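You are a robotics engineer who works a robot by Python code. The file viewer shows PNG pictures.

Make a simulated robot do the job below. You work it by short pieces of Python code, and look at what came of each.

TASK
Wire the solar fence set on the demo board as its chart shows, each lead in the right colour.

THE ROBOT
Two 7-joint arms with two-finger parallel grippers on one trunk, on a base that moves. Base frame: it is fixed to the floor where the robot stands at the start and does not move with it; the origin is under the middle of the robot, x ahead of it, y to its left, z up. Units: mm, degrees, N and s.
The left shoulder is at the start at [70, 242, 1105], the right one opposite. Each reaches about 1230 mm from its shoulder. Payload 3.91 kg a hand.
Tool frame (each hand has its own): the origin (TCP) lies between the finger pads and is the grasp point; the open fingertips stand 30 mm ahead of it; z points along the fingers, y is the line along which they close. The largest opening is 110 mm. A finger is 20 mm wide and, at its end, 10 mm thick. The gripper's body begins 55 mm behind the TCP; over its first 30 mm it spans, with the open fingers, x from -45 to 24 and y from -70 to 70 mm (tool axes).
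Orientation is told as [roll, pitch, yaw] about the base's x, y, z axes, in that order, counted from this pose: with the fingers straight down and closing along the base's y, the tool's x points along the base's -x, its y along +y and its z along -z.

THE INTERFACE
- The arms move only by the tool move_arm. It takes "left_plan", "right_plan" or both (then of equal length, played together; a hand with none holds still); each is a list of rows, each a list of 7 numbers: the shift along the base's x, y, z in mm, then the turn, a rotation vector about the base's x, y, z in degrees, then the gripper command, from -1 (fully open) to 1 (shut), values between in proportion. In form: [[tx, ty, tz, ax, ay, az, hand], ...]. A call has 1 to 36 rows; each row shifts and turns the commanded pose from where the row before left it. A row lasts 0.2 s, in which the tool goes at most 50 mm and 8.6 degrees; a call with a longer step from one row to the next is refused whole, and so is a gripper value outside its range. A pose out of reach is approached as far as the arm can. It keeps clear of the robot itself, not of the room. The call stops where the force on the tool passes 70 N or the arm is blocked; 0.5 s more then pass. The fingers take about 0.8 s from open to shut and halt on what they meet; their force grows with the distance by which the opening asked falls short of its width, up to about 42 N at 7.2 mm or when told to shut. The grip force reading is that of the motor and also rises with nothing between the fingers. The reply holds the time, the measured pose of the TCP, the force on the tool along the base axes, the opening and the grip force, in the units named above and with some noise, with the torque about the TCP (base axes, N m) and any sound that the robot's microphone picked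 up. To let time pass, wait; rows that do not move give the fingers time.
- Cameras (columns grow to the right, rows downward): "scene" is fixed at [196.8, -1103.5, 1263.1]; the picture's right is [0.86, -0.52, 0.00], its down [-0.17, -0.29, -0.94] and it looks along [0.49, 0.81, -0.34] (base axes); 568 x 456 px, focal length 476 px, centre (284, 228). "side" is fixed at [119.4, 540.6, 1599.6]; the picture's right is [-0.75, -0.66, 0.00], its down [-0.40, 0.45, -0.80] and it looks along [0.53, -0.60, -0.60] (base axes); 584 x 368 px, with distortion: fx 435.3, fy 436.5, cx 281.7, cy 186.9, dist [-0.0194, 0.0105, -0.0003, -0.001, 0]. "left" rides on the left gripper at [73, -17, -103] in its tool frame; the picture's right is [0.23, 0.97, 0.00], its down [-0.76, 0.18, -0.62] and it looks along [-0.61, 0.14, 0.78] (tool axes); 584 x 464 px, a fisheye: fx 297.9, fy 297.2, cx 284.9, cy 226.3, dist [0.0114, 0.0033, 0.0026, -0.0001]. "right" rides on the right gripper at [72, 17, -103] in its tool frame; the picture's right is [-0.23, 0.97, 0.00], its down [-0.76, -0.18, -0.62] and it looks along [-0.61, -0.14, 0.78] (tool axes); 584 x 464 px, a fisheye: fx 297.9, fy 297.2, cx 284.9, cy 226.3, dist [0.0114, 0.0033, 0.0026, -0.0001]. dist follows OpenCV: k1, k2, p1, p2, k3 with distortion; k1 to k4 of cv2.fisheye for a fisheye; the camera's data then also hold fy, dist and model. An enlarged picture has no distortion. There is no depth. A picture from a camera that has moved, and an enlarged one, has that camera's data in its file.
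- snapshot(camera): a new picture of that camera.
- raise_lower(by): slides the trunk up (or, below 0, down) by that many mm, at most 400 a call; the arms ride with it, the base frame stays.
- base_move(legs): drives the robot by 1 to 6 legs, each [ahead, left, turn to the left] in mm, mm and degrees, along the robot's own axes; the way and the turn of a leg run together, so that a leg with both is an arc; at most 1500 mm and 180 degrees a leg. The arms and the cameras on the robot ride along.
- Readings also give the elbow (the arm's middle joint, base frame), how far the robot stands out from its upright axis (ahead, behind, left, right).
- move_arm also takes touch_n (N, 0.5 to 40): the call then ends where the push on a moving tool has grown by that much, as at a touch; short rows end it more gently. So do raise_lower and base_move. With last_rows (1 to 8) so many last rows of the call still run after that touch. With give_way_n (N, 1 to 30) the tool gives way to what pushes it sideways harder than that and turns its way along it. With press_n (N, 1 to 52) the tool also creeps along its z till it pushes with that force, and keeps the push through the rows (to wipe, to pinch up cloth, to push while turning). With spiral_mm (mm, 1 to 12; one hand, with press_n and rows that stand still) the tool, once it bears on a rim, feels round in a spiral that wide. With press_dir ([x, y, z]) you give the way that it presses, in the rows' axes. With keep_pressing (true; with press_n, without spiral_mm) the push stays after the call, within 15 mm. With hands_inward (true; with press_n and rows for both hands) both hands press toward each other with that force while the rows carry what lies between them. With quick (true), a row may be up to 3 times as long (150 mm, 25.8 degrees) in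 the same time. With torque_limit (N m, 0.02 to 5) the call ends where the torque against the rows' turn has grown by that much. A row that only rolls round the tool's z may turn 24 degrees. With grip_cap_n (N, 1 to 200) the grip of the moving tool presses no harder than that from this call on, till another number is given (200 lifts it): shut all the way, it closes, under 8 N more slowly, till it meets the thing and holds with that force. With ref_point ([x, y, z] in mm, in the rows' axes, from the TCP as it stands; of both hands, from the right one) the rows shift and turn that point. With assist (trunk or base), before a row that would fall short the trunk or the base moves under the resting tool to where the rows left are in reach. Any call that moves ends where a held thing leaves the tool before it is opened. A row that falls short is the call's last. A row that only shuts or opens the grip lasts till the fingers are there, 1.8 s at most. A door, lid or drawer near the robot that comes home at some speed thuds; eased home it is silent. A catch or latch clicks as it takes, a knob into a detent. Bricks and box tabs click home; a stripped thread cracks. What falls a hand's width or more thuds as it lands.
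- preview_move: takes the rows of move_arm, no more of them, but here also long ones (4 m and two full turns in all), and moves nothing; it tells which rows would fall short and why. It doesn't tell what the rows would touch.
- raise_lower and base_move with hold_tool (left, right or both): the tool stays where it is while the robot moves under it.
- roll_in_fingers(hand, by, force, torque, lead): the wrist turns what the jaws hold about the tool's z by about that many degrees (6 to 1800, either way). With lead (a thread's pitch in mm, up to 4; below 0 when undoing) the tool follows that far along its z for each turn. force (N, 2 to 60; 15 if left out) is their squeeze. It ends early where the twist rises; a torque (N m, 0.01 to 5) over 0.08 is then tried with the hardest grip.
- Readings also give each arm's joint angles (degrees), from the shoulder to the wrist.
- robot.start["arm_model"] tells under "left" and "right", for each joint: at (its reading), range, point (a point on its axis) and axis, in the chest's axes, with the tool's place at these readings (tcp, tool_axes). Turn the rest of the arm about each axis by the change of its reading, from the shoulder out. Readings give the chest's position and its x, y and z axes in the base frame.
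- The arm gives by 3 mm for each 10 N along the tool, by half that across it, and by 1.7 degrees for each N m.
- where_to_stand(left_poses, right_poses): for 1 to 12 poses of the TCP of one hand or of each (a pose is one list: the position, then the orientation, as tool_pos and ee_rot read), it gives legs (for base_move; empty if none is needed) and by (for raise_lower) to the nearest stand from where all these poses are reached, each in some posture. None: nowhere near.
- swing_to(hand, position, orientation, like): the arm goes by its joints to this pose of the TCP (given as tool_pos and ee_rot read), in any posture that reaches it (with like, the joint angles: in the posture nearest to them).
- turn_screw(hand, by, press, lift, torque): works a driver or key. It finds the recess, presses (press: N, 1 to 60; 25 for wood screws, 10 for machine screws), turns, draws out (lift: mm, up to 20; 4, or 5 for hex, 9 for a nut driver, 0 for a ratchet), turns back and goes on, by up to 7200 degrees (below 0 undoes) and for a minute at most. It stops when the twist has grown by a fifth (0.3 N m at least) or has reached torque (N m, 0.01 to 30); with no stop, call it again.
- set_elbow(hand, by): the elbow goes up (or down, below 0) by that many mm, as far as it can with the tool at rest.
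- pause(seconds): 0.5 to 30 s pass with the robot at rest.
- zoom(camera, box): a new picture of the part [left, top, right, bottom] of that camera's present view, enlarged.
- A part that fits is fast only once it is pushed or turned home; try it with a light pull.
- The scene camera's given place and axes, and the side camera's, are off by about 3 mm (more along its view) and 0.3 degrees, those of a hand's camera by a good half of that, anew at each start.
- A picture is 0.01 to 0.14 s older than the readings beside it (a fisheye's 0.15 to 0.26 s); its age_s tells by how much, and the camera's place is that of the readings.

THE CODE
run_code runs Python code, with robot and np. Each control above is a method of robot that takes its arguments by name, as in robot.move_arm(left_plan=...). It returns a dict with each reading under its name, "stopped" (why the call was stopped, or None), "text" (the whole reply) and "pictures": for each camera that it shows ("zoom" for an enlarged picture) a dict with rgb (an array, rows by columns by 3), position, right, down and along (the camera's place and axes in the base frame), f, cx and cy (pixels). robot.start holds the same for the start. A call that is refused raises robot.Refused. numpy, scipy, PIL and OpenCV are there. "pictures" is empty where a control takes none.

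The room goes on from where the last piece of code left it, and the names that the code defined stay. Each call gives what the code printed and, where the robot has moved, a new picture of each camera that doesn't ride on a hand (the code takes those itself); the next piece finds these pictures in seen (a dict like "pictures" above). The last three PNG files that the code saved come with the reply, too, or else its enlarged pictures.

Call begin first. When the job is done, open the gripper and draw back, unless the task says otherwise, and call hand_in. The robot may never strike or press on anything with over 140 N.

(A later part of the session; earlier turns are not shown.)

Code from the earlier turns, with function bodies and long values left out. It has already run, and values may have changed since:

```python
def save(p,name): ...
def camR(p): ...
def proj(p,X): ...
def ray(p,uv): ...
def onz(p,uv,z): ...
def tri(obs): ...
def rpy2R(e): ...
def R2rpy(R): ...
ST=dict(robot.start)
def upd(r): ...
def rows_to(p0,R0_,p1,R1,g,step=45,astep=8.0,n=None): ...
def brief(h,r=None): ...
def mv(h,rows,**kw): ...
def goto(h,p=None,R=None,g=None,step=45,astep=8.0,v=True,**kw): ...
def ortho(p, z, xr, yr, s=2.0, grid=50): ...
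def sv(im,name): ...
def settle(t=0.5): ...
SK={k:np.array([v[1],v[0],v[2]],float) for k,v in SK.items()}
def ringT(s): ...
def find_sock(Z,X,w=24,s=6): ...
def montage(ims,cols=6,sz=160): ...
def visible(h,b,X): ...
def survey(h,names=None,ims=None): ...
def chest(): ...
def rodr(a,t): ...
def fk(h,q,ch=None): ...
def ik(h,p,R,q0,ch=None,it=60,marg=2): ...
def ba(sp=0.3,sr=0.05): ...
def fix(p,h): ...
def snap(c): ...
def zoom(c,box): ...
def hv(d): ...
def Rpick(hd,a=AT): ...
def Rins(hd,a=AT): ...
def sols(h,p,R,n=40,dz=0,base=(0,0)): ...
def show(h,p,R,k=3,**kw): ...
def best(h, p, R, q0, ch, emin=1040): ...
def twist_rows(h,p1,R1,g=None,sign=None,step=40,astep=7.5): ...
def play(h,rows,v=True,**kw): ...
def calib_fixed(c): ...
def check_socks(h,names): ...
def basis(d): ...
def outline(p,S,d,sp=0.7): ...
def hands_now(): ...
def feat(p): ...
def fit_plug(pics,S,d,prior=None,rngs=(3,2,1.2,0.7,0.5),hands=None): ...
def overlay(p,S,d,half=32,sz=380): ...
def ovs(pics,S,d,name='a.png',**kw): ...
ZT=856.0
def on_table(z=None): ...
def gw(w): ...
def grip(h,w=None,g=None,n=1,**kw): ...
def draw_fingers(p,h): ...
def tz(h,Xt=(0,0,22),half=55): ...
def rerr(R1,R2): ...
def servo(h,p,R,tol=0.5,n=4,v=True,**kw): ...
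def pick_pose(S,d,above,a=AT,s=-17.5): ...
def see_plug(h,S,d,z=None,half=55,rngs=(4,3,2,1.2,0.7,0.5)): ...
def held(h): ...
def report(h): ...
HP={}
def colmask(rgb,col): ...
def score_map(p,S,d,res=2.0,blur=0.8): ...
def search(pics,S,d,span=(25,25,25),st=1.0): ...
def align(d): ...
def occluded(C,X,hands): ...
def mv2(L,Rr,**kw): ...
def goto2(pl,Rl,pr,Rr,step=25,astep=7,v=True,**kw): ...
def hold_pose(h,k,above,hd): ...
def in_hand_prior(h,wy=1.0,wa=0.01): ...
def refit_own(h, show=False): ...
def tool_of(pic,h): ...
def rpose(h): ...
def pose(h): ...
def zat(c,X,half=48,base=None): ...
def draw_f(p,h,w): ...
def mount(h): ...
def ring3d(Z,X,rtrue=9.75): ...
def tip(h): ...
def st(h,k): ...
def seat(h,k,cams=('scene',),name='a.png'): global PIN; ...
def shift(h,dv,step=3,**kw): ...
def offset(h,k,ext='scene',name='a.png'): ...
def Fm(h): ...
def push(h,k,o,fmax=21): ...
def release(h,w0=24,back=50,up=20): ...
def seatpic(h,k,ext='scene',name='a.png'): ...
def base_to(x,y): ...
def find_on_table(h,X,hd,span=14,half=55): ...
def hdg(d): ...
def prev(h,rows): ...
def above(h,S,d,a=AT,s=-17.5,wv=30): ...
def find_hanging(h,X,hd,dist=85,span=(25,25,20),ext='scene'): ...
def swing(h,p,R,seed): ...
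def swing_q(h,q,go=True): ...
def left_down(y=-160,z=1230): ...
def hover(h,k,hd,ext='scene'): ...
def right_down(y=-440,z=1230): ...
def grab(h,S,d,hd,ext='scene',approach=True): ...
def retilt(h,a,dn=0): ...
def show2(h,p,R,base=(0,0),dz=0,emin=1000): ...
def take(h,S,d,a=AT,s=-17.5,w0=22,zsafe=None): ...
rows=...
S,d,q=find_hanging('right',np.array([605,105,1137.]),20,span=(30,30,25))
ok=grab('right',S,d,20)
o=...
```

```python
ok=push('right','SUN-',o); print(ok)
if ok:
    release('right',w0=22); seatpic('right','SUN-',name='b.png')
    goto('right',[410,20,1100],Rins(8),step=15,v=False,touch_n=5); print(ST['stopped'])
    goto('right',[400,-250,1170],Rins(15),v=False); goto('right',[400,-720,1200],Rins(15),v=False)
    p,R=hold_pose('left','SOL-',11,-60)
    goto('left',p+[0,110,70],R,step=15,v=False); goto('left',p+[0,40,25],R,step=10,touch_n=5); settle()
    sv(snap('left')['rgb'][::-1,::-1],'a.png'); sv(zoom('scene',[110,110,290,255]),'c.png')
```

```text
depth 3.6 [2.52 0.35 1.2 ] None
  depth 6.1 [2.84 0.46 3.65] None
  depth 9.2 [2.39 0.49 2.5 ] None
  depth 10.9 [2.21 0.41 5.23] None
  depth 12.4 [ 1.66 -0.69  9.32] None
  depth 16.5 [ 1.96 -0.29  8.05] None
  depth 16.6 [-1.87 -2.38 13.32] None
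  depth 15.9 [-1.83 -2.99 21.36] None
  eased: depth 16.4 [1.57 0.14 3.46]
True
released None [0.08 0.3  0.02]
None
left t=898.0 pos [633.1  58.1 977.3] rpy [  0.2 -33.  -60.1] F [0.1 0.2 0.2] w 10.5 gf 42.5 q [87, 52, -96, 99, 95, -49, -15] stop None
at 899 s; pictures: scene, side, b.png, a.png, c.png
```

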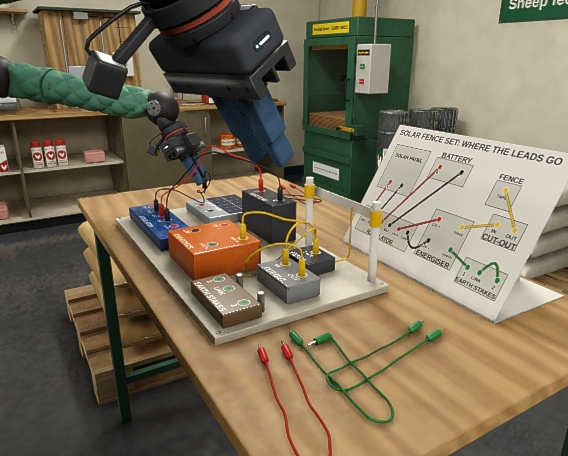

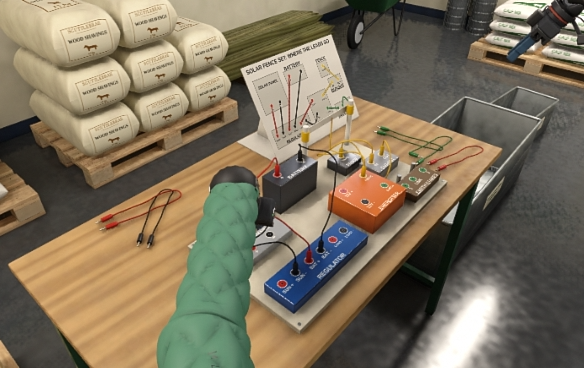

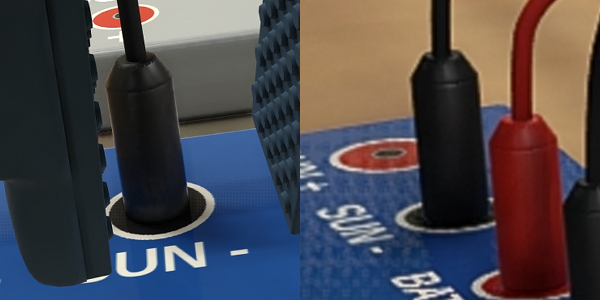

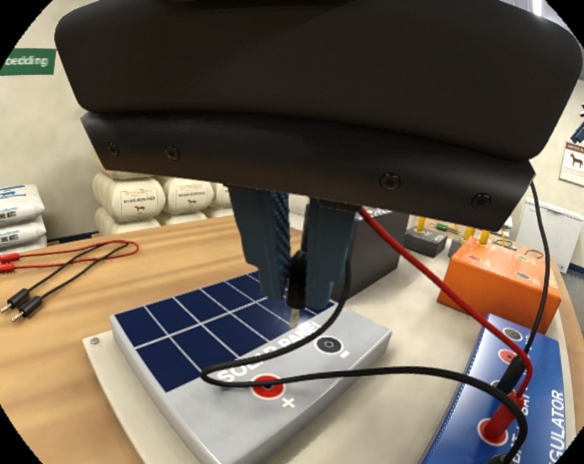

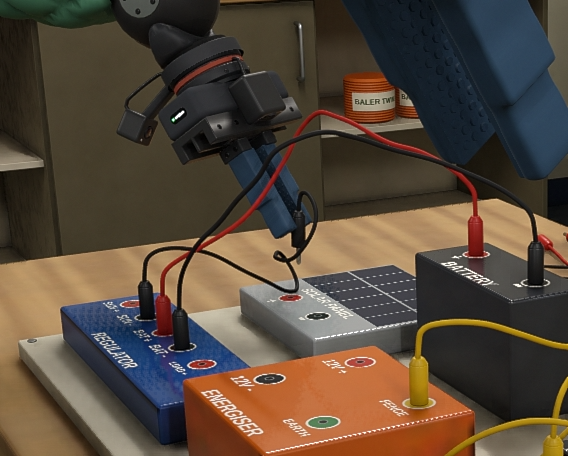

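```python
p,R=hold_pose('left','SOL-',11,-60); goto('left',p+[0,0,18],R,step=6,touch_n=5,v=False); print(ST['stopped'])
o=hover('left','SOL-',-60)
sv(zat('left',SK['SOL-'],half=130)['rgb'][::-1,::-1],'b.png'); sv(zoom('scene',[140,140,260,240]),'c.png')
```

```text
None
  own [-1.03 -1.17 10.73] ring 9.81 q 0.99 [(42, 0.69)] X3-SK [-0.89  0.17  0.49]
  scene [-0.97 -1.15  9.35] [-0.02  0.05 -1.  ] [(113, 0.78)]
  plug moved in hand [0.6  0.3  0.91]
  own [ 0.42 -0.45  8.82] ring 9.90 q 0.98 [(42, 0.71)] X3-SK [ 0.22 -2.08  1.44]
  scene [ 0.26 -0.03  8.57] [-0.02  0.04 -1.  ] [(100, 0.87)]
  both [ 0.32 -0.38  8.84]
at 904 s; pictures: scene, side, a.png, b.png, c.png
```

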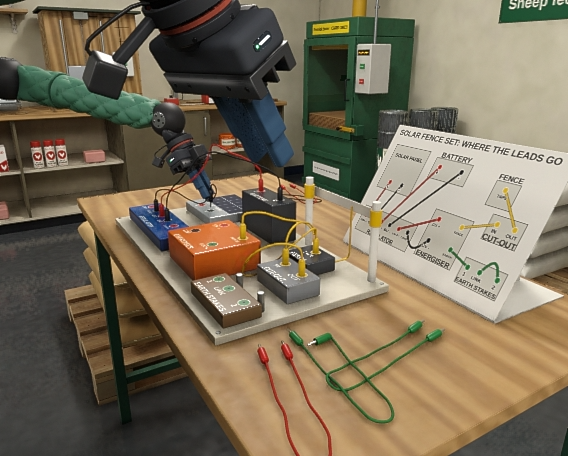

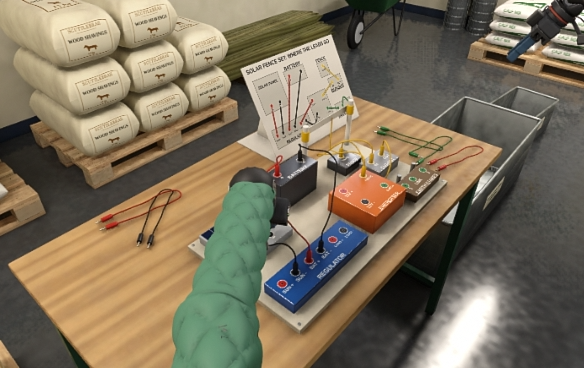

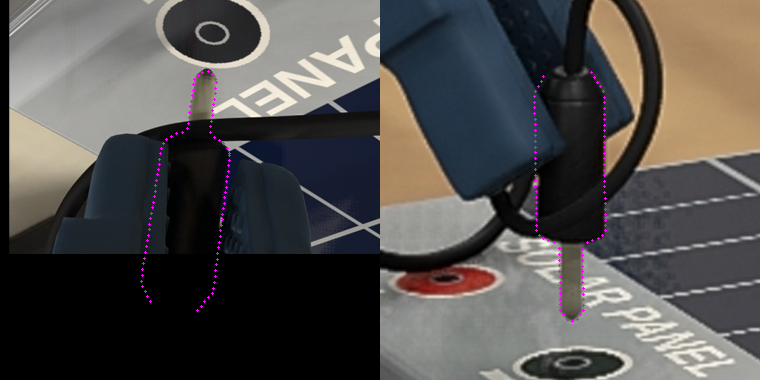

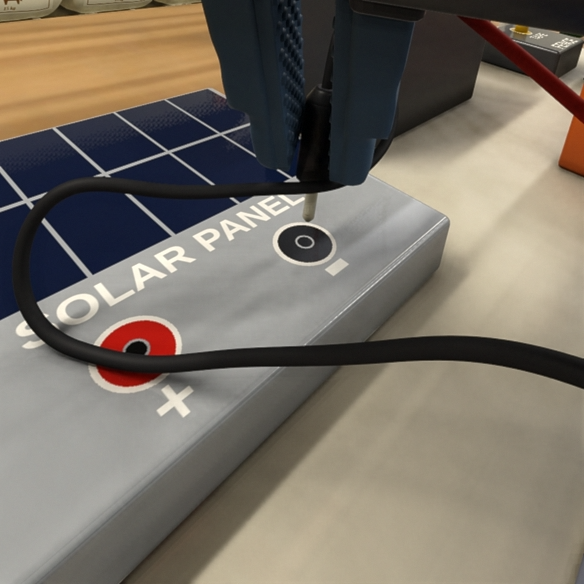

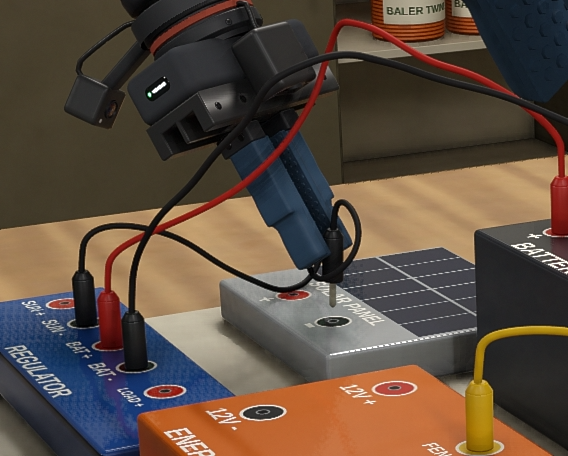

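```python
z0=np.mean([rpose('left')[0][2],pose('left')[0][2]])
r=shift('left',[0,0,-(o[2]+4.5)],step=1.5,touch_n=4); print(r['stopped']); settle(); print(Fm('left'))
if Fm('left')[2]<4:
    r=shift('left',[0,0,-6],step=1,touch_n=10); settle(); print(Fm('left'),z0-rpose('left')[0][2]-o[2])
sv(np.concatenate([zat('left',SK['SOL-']+[0,0,8],half=50)['rgb'][::-1,::-1][64:520],zat('scene',SK['SOL-']+[0,0,10],half=24)['rgb']],1),'a.png')
```

```text
None
[ 0.71 -2.49  2.32]
[-0.9   0.08  3.21] 9.881861582402511
at 908 s; pictures: scene, side, a.png
```

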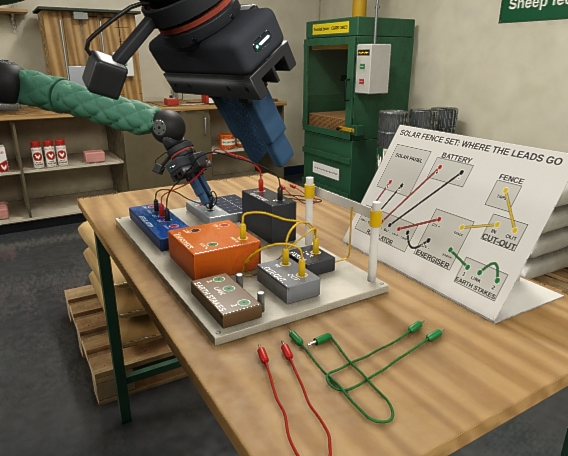

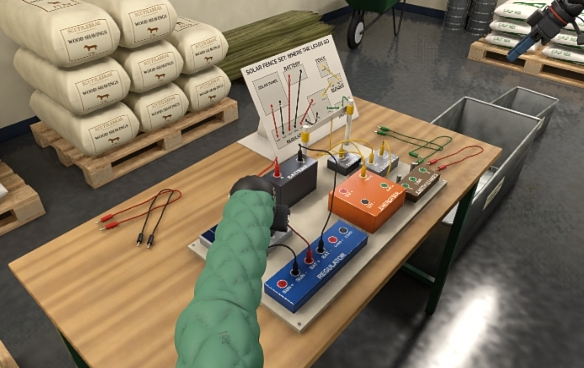

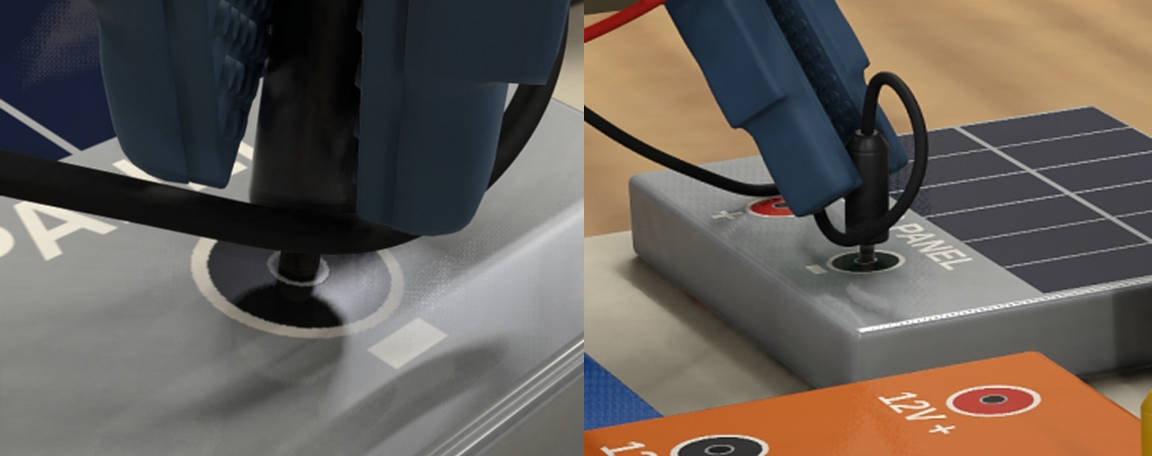

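```python
h='left'
for i in range(8):
    r=shift(h,[0,0,-3 if Fm(h)[2]<14 else -2],step=1,touch_n=14); settle(); print('  depth %.1f'%(z0-np.mean([rpose(h)[0][2],pose(h)[0][2]])-o[2]),Fm(h),r['stopped'] and 'touch')
    if Fm(h)[2]>21: break
shift(h,[0,0,(Fm(h)[2]-3)/2.4],step=2); settle()
release('left',back=40,up=35); seatpic('left','SOL-')
goto('left',[600,110,1020],Rins(-60),step=10,touch_n=5); settle()
LS=snap('left'); sv(LS['rgb'][::-1,::-1],'b.png'); ZS=zoom('scene',[140,140,260,240]); sv(ZS,'c.png')
```

```text
depth 9.8 [-2.7  -1.05  8.86] None
  depth 11.3 [-2.16  0.4  11.13] None
  depth 15.4 [-2.1   0.47 11.18] None
  depth 15.7 [-2.79  0.57 16.05] None
  depth 15.0 [-3.36  0.71 19.96] None
  depth 15.6 [-3.54  0.37 22.14] None
released None [ 0.18  0.13 -0.5 ]
left t=926.6 pos [ 600.   109.5 1018.7] rpy [  0.  -33.1 -59.9] F [ 1.  -1.   0.1] w 23.4 gf 0.1 q [91, 58, -96, 104, 98, -52, -17] stop None
at 927 s; pictures: scene, side, a.png, b.png, c.png
```

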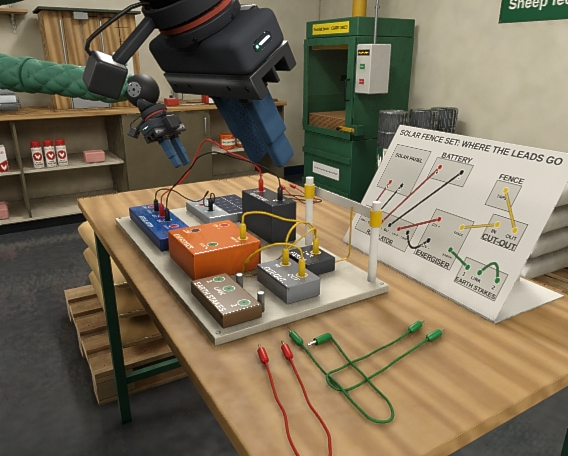

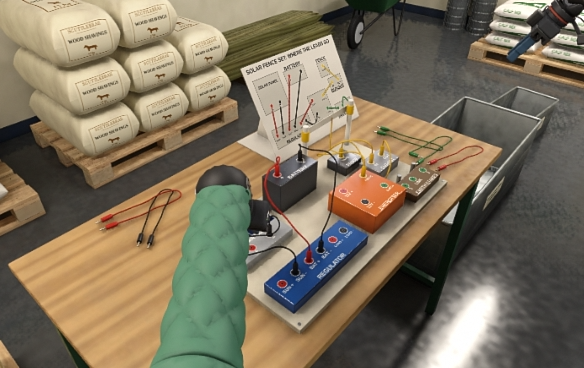

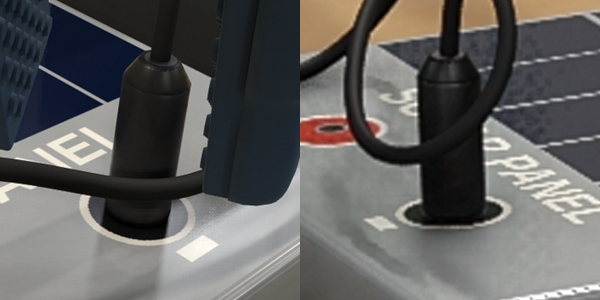

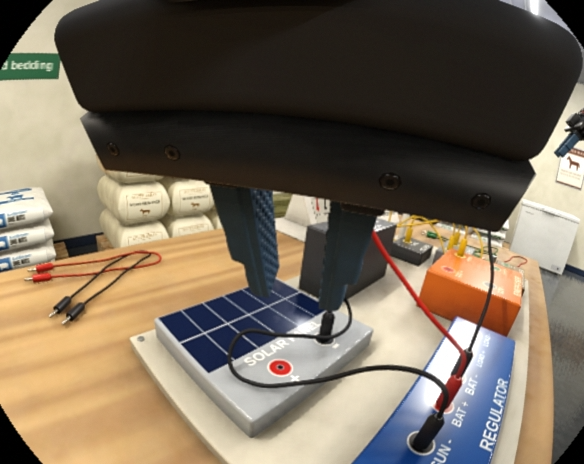

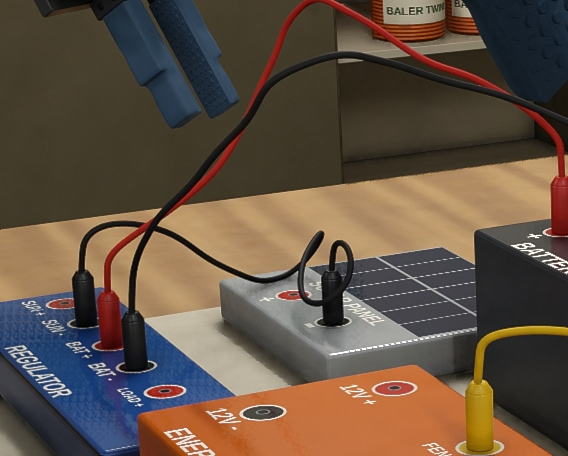

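```python
goto('left',[600,200,1150],Rins(-30),step=20,v=False)
rows=rows_to(*pose('left'),[650,110,1130],rpy2R([0,10,-20]),-1,25)
if prev('left',rows): play('left',rows); settle(1)
T1=zat('left',SK['SOL+'],half=100); sv(ortho(T1,905,(520,760),(-50,180),3,grid=20),'a.png')
goto('left',[600,300,1200],Rins(-10),step=25); settle()
T2=zat('side',SK['SOL+'],half=45); sv(T2,'b.png')
```

```text
left t=930.9 pos [ 651.2  110.  1127.8] rpy [ -0.1   9.9 -20.1] F [ 0.6  0.1 -0.2] w 110.0 gf 0.1 q [103, 40, -100, 84, 104, -98, 23] stop None
left t=934.1 pos [ 597.   304.2 1200.2] rpy [  0.5 -32.9 -10.2] F [ 0.2 -0.1  0.2] w 110.0 gf 0.1 q [106, 70, -95, 106, 82, -68, 29] stop None
at 935 s; pictures: scene, side, a.png, b.png
```

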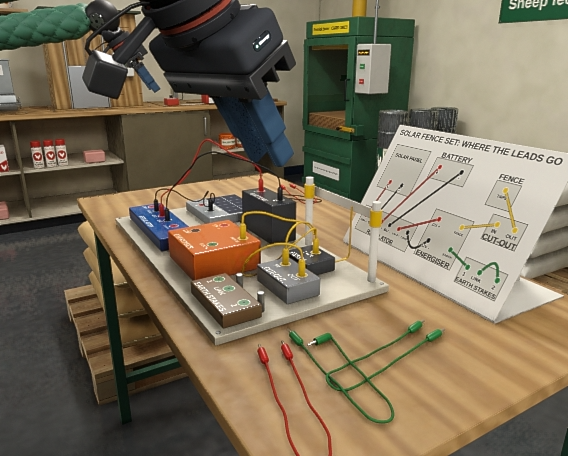

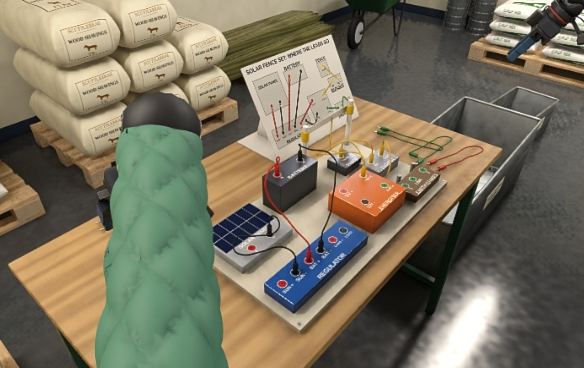

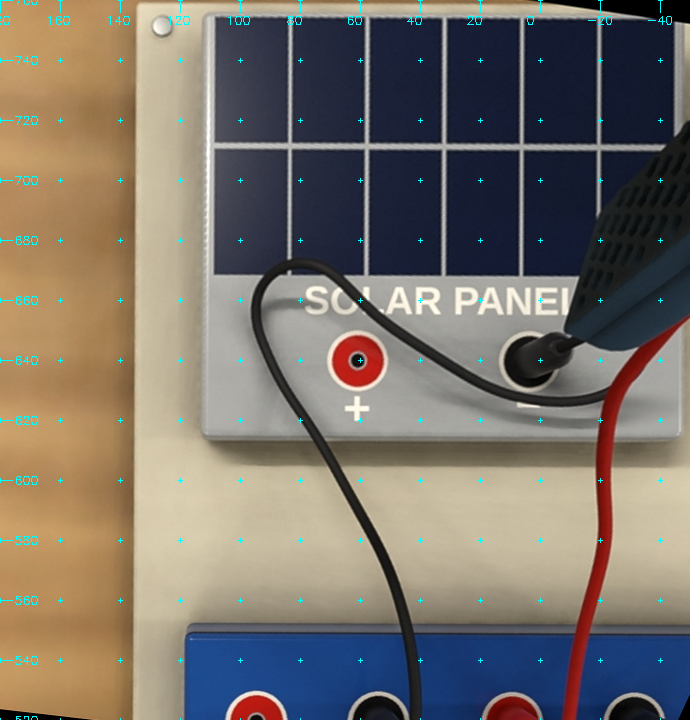

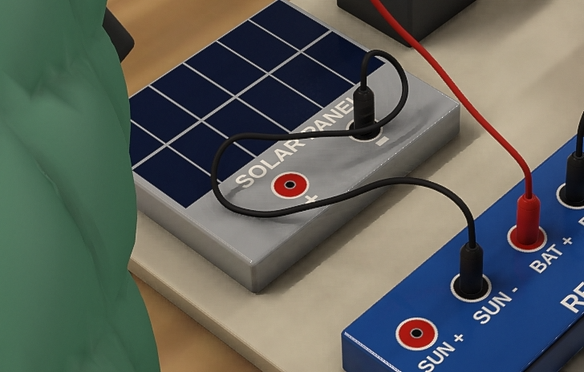

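```python
p,R=pick_pose(np.array([508,-580,ZT]),hv(76),0)
for b in ((0,0),(0,-200),(100,-400)): show2('right',p,R,b)
sv(zoom('scene',[220,300,470,456]),'a.png'); brief('right')
```

```text
(0, 0) 0
   m45 [21, 63, -27, 93, 119, -65, 105] [ -31. -864. 1009.]
   m2 [92, -8, 122, 93, -73, -113, 17] [ 388. -350. 1239.]
   m4 [94, -6, 124, 93, -76, -111, 17] [ 388. -360. 1256.]
   m6 [95, -6, 126, 93, -77, -109, 16] [ 388. -368. 1267.]
   m2 [108, 7, 145, 93, -95, -90, 15] [ 363. -481. 1374.]
   m2 [-60, 145, -8, 93, -127, -60, 27] [ 245. -704. 1425.]
(0, -200) 0
   m39 [40, 61, -55, 105, 113, -46, 120] [   47. -1048.  1031.]
   m39 [50, 64, -68, 105, 119, -41, 117] [   62. -1058.  1074.]
   m2 [102, -21, 137, 105, -70, -100, 18] [ 356. -420. 1320.]
   m2 [103, -21, 137, 105, -71, -100, 18] [ 357. -424. 1324.]
(100, -400) 0
   m11 [63, 55, -90, 121, 82, -23, 161] [  249. -1212.  1085.]
   m2 [94, 48, -128, 121, 63, -2, -170] [  327. -1175.  1242.]
   m2 [94, 48, -128, 121, 63, -2, -170] [  327. -1175.  1242.]
   m17 [96, 47, -130, 121, 26, -1, -133] [  332. -1169.  1253.]
   m15 [97, 47, -132, 121, -37, -1, -69] [  337. -1164.  1262.]
right t=934.6 pos [ 400.7 -720.6 1198.4] rpy [ -0.1 -33.   15. ] F [ 0.5 -0.2 -0.7] w 22.4 gf 0.1 q [108, 94, -92, 120, 90, -72, 12] stop None
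at 935 s; pictures: a.png
```

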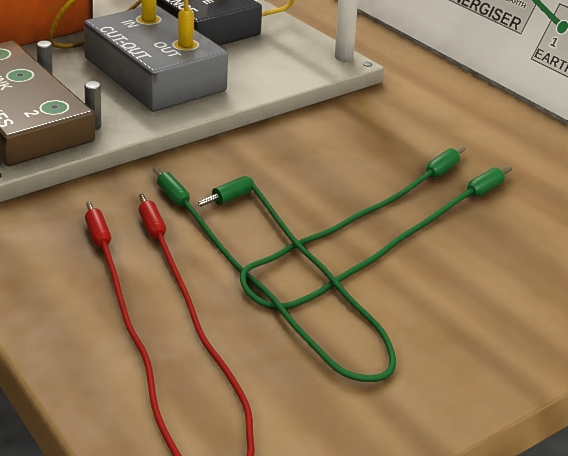

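```python
S=np.array([471,-575,ZT]); d=hv(76)
goto('right',[440,-680,1130],Rins(45,45),g=gw(50),v=False)
rows=twist_rows('right',[450,-650,1070],Rpick(76,40),sign=1); print(len(rows))
if prev('right',rows):
    play('right',rows); print(ST['right_elbow'])
    p,R=pick_pose(S,d,60); rows=rows_to(*pose('right'),p,R,gw(50),20)
    if prev('right',rows+rows_to(p,R,p-[0,0,60],R,gw(50),20)):
        play('right',rows); settle(1); print(ST['right_elbow'])
        S,d,Zp=find_on_table('right',S,76,span=16); ovs([Zp],S,d,'b.png',sz=300)
```

```text
22
right t=940.8 pos [ 450.2 -648.8 1069. ] rpy [  -0.4   49.9 -104.3] F [ 0.1 -0.4  0.2] w 50.0 gf 0.0 q [92, 85, -97, 105, 135, -61, 109] stop None
[-75.9, -926.5, 1239.1]
right t=942.8 pos [ 458.6 -611.7  933.4] rpy [   0.    56.6 -104.2] F [-0.5 -0.2  0. ] w 50.0 gf 0.0 q [82, 81, -102, 103, 146, -48, 93] stop None
[-36.8, -912.7, 1211.2]
plug [ 480.33 -572.17  856.  ] hd 73.6 score 0.60 [(137, 0.87)]
at 944 s; pictures: scene, side, b.png
```

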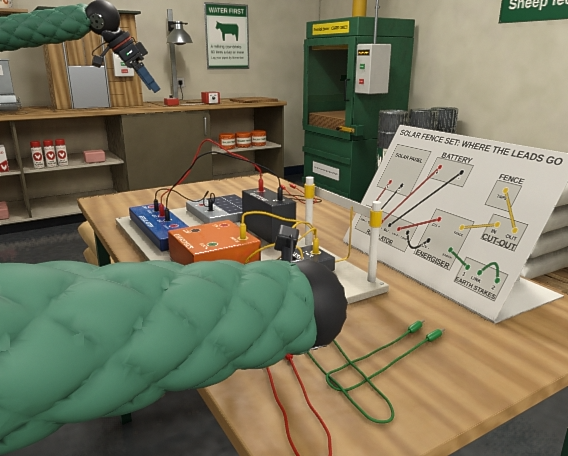

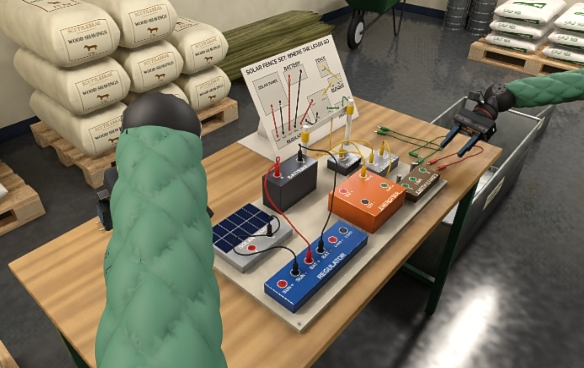

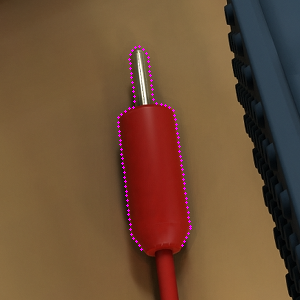

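```python
upd(robot.set_elbow(hand='right',by=-90)); settle()
S,d,Zp=above('right',S,d); ok=take('right',S,d); print(ok)
def unwind_right(hd0):
    goto('right',[470,-660,1100],Rpick(hd0,40),step=15,v=False)
    upd(robot.set_elbow(hand='right',by=100)); print(ST['right_elbow'])
    rows=rows_to(*pose('right'),[540,-640,1345],Rpick(min(hd0,62),80),1,12)
    if not prev('right',rows): return False
    play('right',rows); print(ST['right_elbow'])
    rows=twist_rows('right',[540,-640,1345],Rpick(10,80),sign=-1,astep=8.3); print(len(rows))
    if not prev('right',rows): return False
    play('right',rows); goto('right',[560,-560,1490],Rpick(10,20),step=15); return True
if ok: ok=unwind_right(74)
```

```text
right t=949.2 pos [ 467.7 -606.2  896.1] rpy [  -0.6   57.5 -106.8] F [0.7 0.  0. ] w 30.1 gf 0.0 q [31, 75, -46, 101, 132, -52, 102] stop None
plug [ 480.02 -571.56  856.  ] hd 73.6 [(133, 0.89)]
touch True C1 [ 474.11 -590.37  850.18] [0.7  1.33 1.55]
  plug [ 479.56 -572.54  856.17] [(133, 0.88)] by size dz -1.2 err [0.55 1.03 0.  ] dh 0.1
grip 10.2 41.7 [ 0.18  0.27 -0.08]
own [ 4.06  0.11 41.84] [ 0.54 -0.    0.84] [(42, 0.69)]
True
[-63.0, -921.7, 1275.0]
right t=971.9 pos [ 541.  -639.  1343.9] rpy [   0.     9.8 -118. ] F [ 0.8  0.3 -0.6] w 10.2 gf 42.1 q [135, 62, -119, 92, 116, -92, 145] stop None
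[57.7, -852.1, 1430.8]
38
right t=982.5 pos [ 537.8 -638.9 1344.1] rpy [   0.3    9.9 -170. ] F [-0.4 -0.9 -0.7] w 10.5 gf 41.6 q [121, 65, -99, 96, 101, -98, -159] stop None
right t=986.2 pos [ 556.7 -557.6 1489.6] rpy [   0.5   70.2 -169.5] F [ 0.2 -0.7 -1.4] w 10.5 gf 41.6 q [122, 71, -90, 112, 70, -55, -140] stop None
at 986 s; pictures: scene, side, b.png, a.png
```

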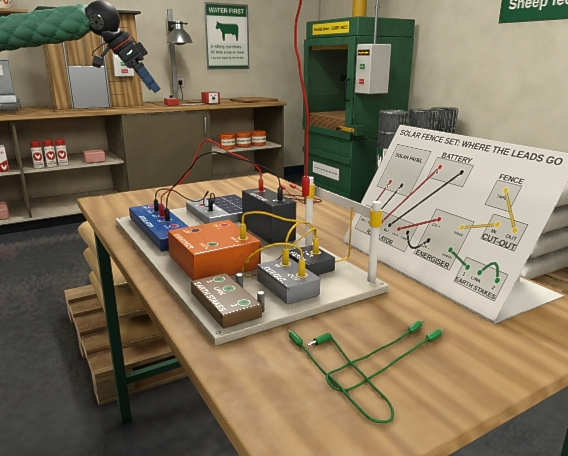

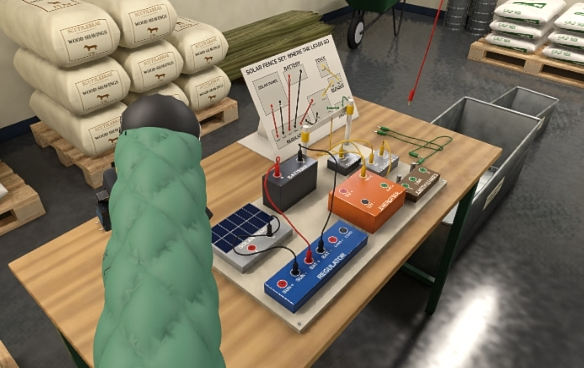

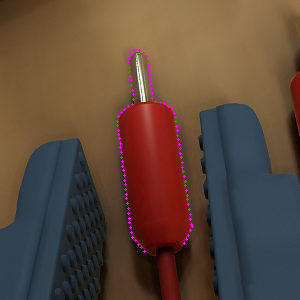

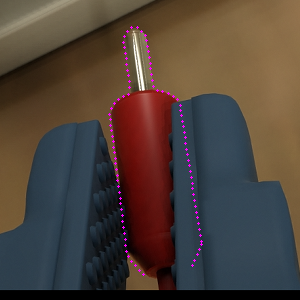

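```python
goto('right',[590,-450,1590],Rpick(15,20),step=15,v=False)
goto('left',[500,100,1230],Rins(-20),v=False)
goto('right',[620,-170,1590],Rpick(20,20),step=10); print(ST['right_elbow'])
S,d,q=find_hanging('left',np.array([600,-177,1160.]),-20,span=(30,30,25))
```

```text
right t=1003.8 pos [ 618.6 -166.5 1588.8] rpy [   0.    70.1 -159.8] F [ 0.2  0.7 -0.2] w 10.5 gf 42.1 q [125, 34, -88, 97, 67, -59, -123] stop None
[232.5, -656.7, 1503.1]
hanging [ 619.91 -177.7  1162.91] [ 0. -0. -1.] score 0.52 [(140, 0.86), (155, 0.81)]
at 1010 s; pictures: scene, side, b.png
```

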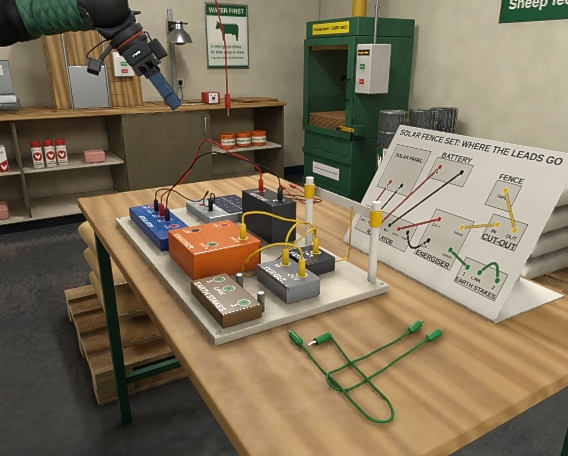

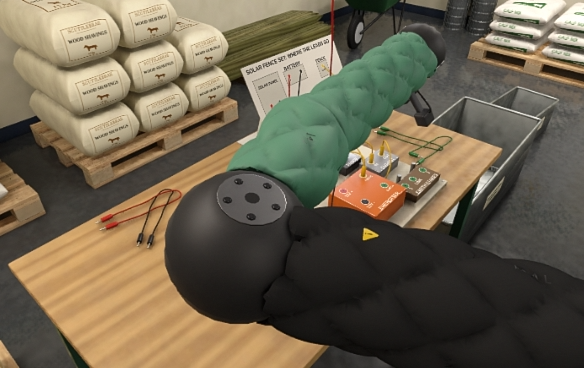

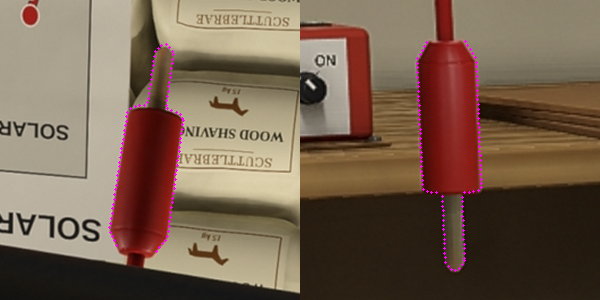

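```python
ok=grab('left',S,d,-20)
if ok:
    right_down(y=-150,z=1270)
    p,R=hold_pose('right','SUN+',11,8)
    goto2([630,320,1230],Rins(-40),p+[-25,5,220],R,step=15,v=False)
    goto2([650,315,1090],Rins(-40),p+[-5,0,40],R,step=12,touch_n=6); print(ST['left_elbow'],ST['right_elbow'])
    o=hover('right','SUN+',8)
```

```text
seat [-2.41  2.77 47.61] [0.54 0.01 0.84] own-both [-1.59  0.21 -0.18] [(133, 0.57), (124, 0.98)] [(132, 0.98)]
  seat [ 8.98 -0.1  38.73] [0.54 0.   0.84] own-both [-0.28  0.07  0.54] [(132, 0.94), (79, 0.99)] [(132, 0.96)]
left held: shoulder [ 8.98  0.   38.73] a 32.6 side 0.0
grip 10.3 41.9
own [ 9.07  0.38 38.87] [0.54 0.   0.84] [(49, 0.96)]
right t=1031.1 pos [ 589.8 -149.6 1265.9] rpy [ -0.3 -32.7  20.1] F [-0.5  0.6  0.2] w 10.5 gf 41.6 q [100, 32, -81, 105, 75, -82, 54] stop None
[154.6, 531.5, 1337.7] [315.7, -645.9, 1328.0]
left t=1045.2 pos [ 648.9  316.8 1087.7] rpy [  0.1 -33.2 -40.1] F [-0.6 -0.1 -1. ] w 10.3 gf 42.5 q [95, 67, -93, 94, 99, -58, -15] stop None
right t=1045.2 pos [492.7  91.7 999.6] rpy [  0.3 -33.3   7.5] F [-0.7  0.8 -0.3] w 10.5 gf 41.6 q [90, 8, -97, 103, 54, -83, 92] stop None
apart 287.0
[97.7, 580.2, 1248.1] [386.4, -424.2, 1226.8]
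  own [ 1.61 -1.74  9.49] ring 9.82 q 1.00 [(41, 0.8)] X3-SK [0.43 0.23 0.51]
  scene [ 2.75 -1.82  9.01] [ 0.05  0.01 -1.  ] [(70, 0.96)]
  both [ 2.49 -1.74  8.98]
  plug moved in hand [ 0.6  -0.03  0.92]
  own [-1.18 -0.17  8.24] ring 9.77 q 1.00 [(43, 0.91)] X3-SK [-0.19  1.13 -0.05]
  scene [-0.03 -0.05  8.66] [ 0.04  0.01 -1.  ] [(67, 1.0)]
  both [-0.58 -0.15  8.06]
  plug moved in hand [0.57 0.02 0.88]
  own [-0.21  0.28  7.52] ring 9.83 q 1.00 [(43, 0.88)] X3-SK [-0.58  0.61  0.6 ]
  scene [0.64 0.49 7.92] [ 0.05  0.01 -1.  ] [(70, 0.99)]
  both [0.18 0.29 7.43]
at 1050 s; pictures: scene, side, b.png, a.png
```

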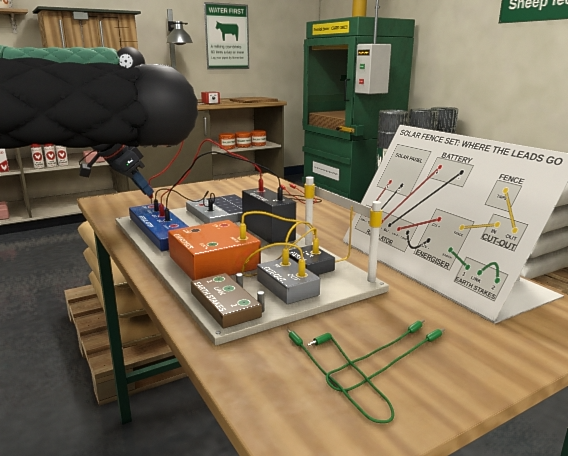

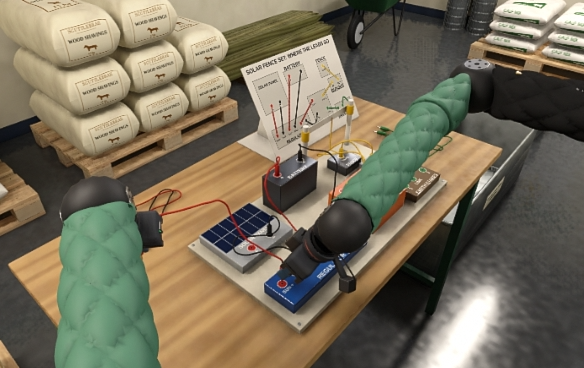

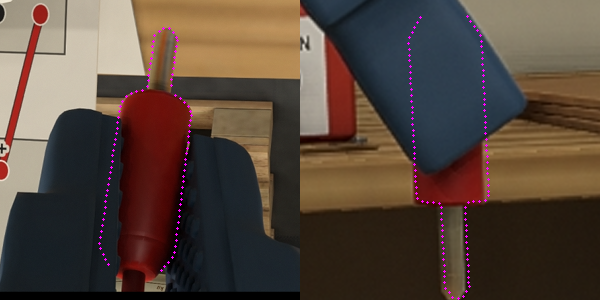

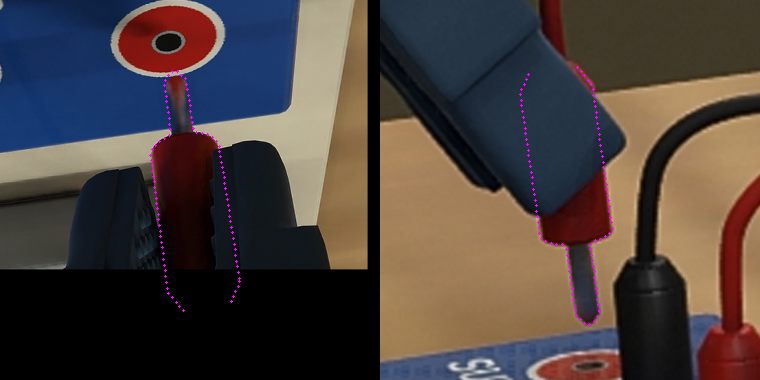

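```python
HP['right']=(HP['right'][0]+np.array([0.55,0,0.9]),HP['right'][1]); retilt('right',30.4,-0.5)
o=hover('right','SUN+',8)
if o is not None and np.hypot(*o[:2])<0.9:
    ok=push('right','SUN+',o); print(ok)
    if ok:
        release('right',w0=22); seatpic('right','SUN+',name='b.png')
        goto('right',[410,60,1100],Rins(8),step=15,v=False,touch_n=5); print(ST['stopped'])
        goto('right',[400,-250,1170],Rins(15),v=False); goto('right',[400,-720,1200],Rins(15),v=False)
```

```text
right held: shoulder [ 5.05  0.05 42.83] a 30.4 side 0.0
  plug moved in hand [-0.32  0.04 -0.53]
  own [-0.44  0.05 11.72] ring 9.94 q 1.00 [(40, 1.0)] X3-SK [-0.35  0.44  2.  ]
  scene [ 0.3  -0.12 11.61] [ 0.01  0.   -1.  ] [(76, 0.96)]
  both [ 0.08  0.04 11.42]
  depth 3.7 [-1.12  2.26  0.53] None
  depth 6.0 [-1.19  0.75  4.09] None
  depth 9.5 [-1.07  0.34  2.78] None
  depth 11.1 [-4.14  0.32  7.35] None
  depth 11.8 [-2.55 -0.46  9.39] None
  depth 15.1 [-0.03  1.67  7.94] None
  depth 16.0 [-3.79  0.03 11.99] None
  depth 15.1 [-4.18 -0.64 19.78] None
  depth 16.4 [-4.19 -1.29 24.26] None
  eased: depth 16.2 [-0.45  1.36  3.46]
True
released None [ 0.2  -0.27 -0.21]
None
at 1085 s; pictures: scene, side, a.png, b.png
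```

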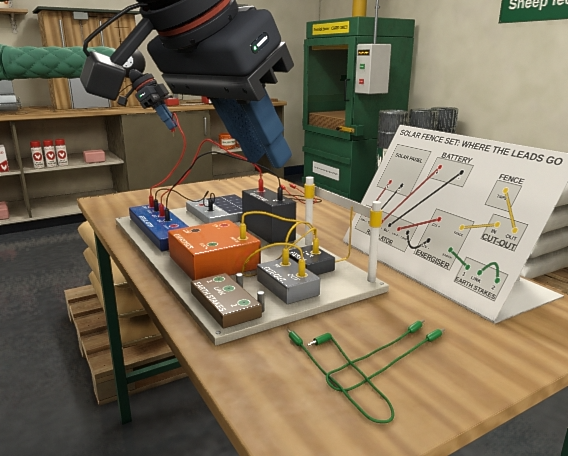

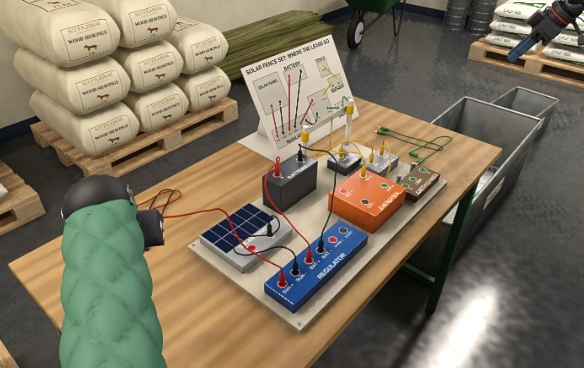

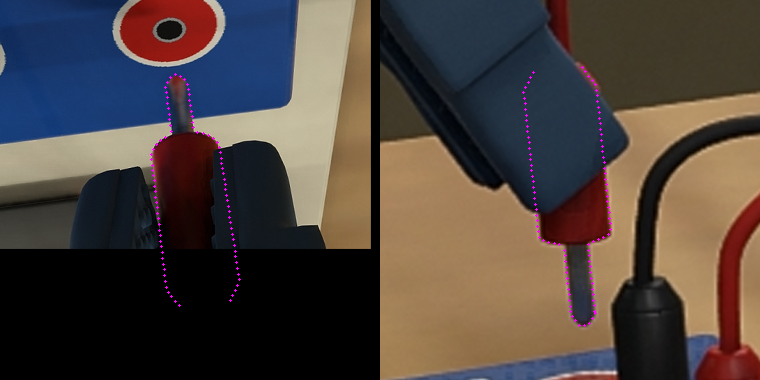

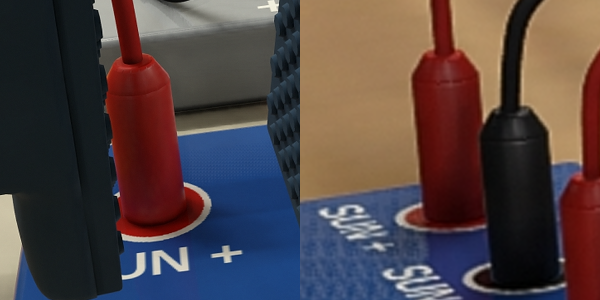

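```python
p,R=hold_pose('left','SOL+',11,-55)
goto('left',p+[10,70,110],R,step=15,v=False); goto('left',p+[0,0,55],R,step=10,touch_n=5,v=False); print(ST['stopped']); settle()
sv(snap('left')['rgb'][::-1,::-1],'b.png'); sv(zoom('scene',[130,130,260,240]),'c.png')
```

```text
None
at 1093 s; pictures: scene, side, b.png, c.png
```

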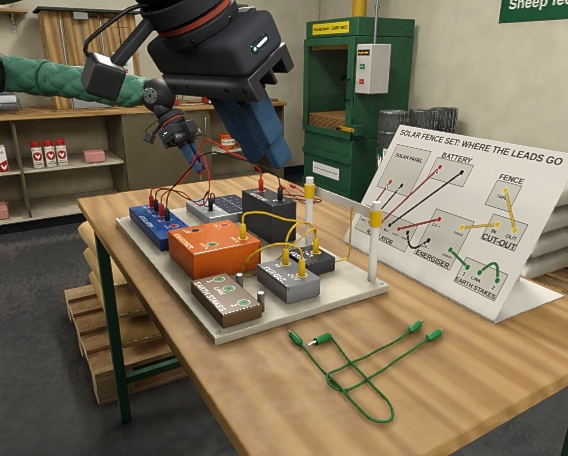

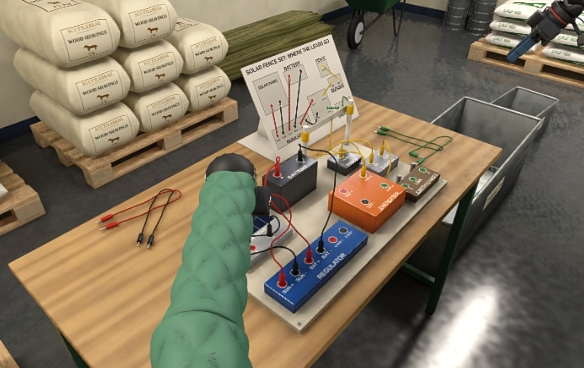

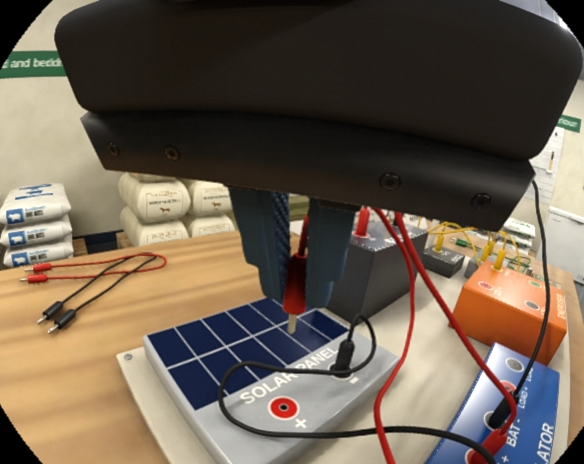

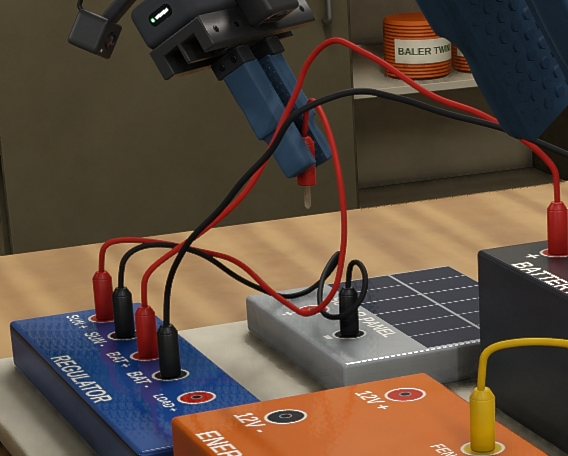

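```python
o=hover('left','SOL+',-55)
sv(zat('left',SK['SOL+']+[0,0,5],half=90)['rgb'][::-1,::-1],'b.png')
```

```text
own [ 0.95 -0.14  8.5 ] ring 9.83 q 0.99 [(50, 1.0)] X3-SK [-0.32  0.92  0.71]
  scene [0.1  0.59 9.75] [-0.01  0.01 -1.  ] [(92, 0.82)]
  both [0.19 0.7  9.31]
  own [ 0.97 -0.07  8.5 ] ring 9.83 q 0.99 [(50, 1.0)] X3-SK [-0.33  0.86  0.7 ]
  scene [0.19 0.6  9.74] [-0.01  0.   -1.  ] [(92, 0.82)]
  both [0.26 0.73 9.28]
  own [ 0.67 -1.39  9.19] ring 9.78 q 1.00 [(50, 0.98)] X3-SK [0.64 0.81 0.16]
  scene [-0.18 -0.67 10.41] [-0.01  0.01 -1.  ] [(85, 0.86)]
  both [-0.08 -0.56  9.99]
at 1099 s; pictures: scene, side, a.png, b.png
```

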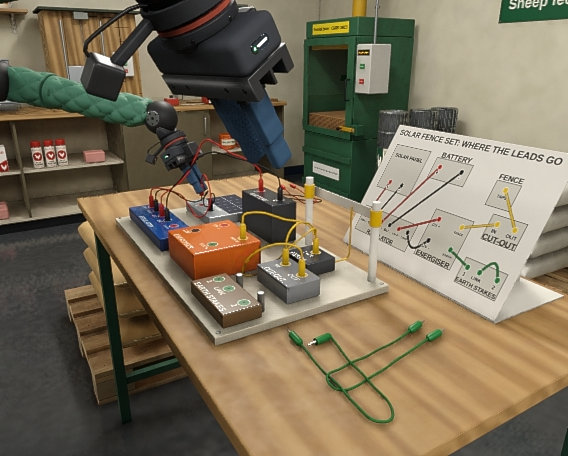

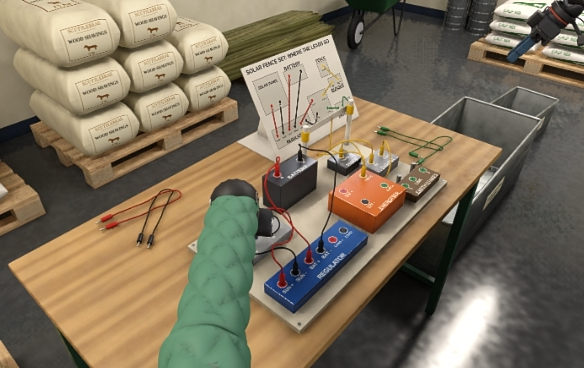

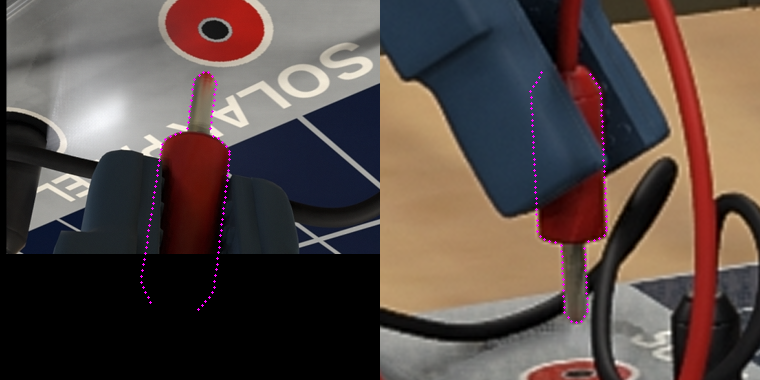

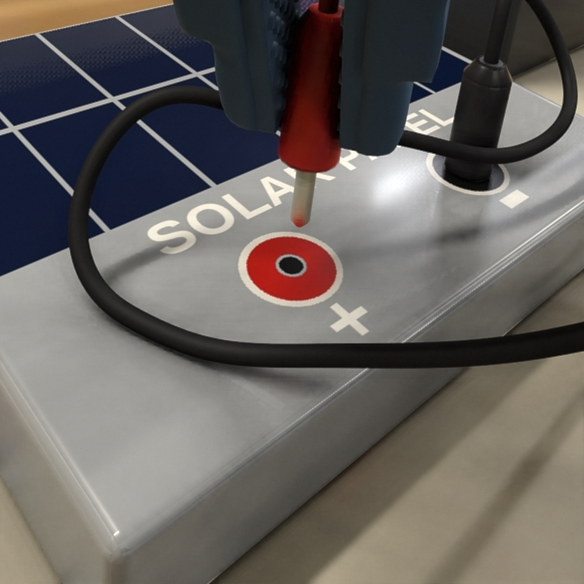

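```python
ok=push('left','SOL+',o); print(ok)
if ok:
    release('left',w0=22,back=34,up=42); seatpic('left','SOL+')
    goto('left',[580,200,1080],Rins(-55),step=12,touch_n=5,v=False); print(ST['stopped'])
    goto('left',[560,330,1200],Rins(-15),v=False)
    rows=twist_rows('right',[620,-680,1030],Rpick(0,45),sign=-1,g=-1)
    if prev('right',rows): play('right',rows); settle(1); print(ST['right_elbow'])
    Zc=zat('right',[640,-660,855],half=130); sv(ortho(Zc,ZT,(500,780),(-800,-520),2.6),'b.png')
    sv(zoom('side',[190,140,400,320]),'c.png')
```

```text
depth 3.5 [ 2.34 -0.12  2.24] None
  depth 5.4 [ 1.22 -0.85  3.11] None
  depth 8.1 [ 2.22 -0.11  2.61] None
  depth 10.9 [1.54 0.59 4.53] None
  depth 12.3 [1.13 0.1  9.26] None
  depth 14.7 [ 1.61 -0.14  7.95] None
  depth 16.5 [ 1.09  0.33 11.06] None
  depth 16.5 [ 0.26  0.79 19.73] None
  depth 16.5 [-0.44  0.17 23.86] None
  eased: depth 16.1 [2.01 0.46 5.41]
True
released None [ 0.44 -0.21  0.14]
None
right t=1133.5 pos [ 619.8 -682.7 1029.6] rpy [  0.1  44.7 179.7] F [-0.5 -0.4  1.1] w 110.1 gf 0.0 q [81, 74, -86, 104, 58, -49, -138] stop None
[28.0, -897.7, 1209.4]
at 1134 s; pictures: scene, side, a.png, b.png, c.png
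```

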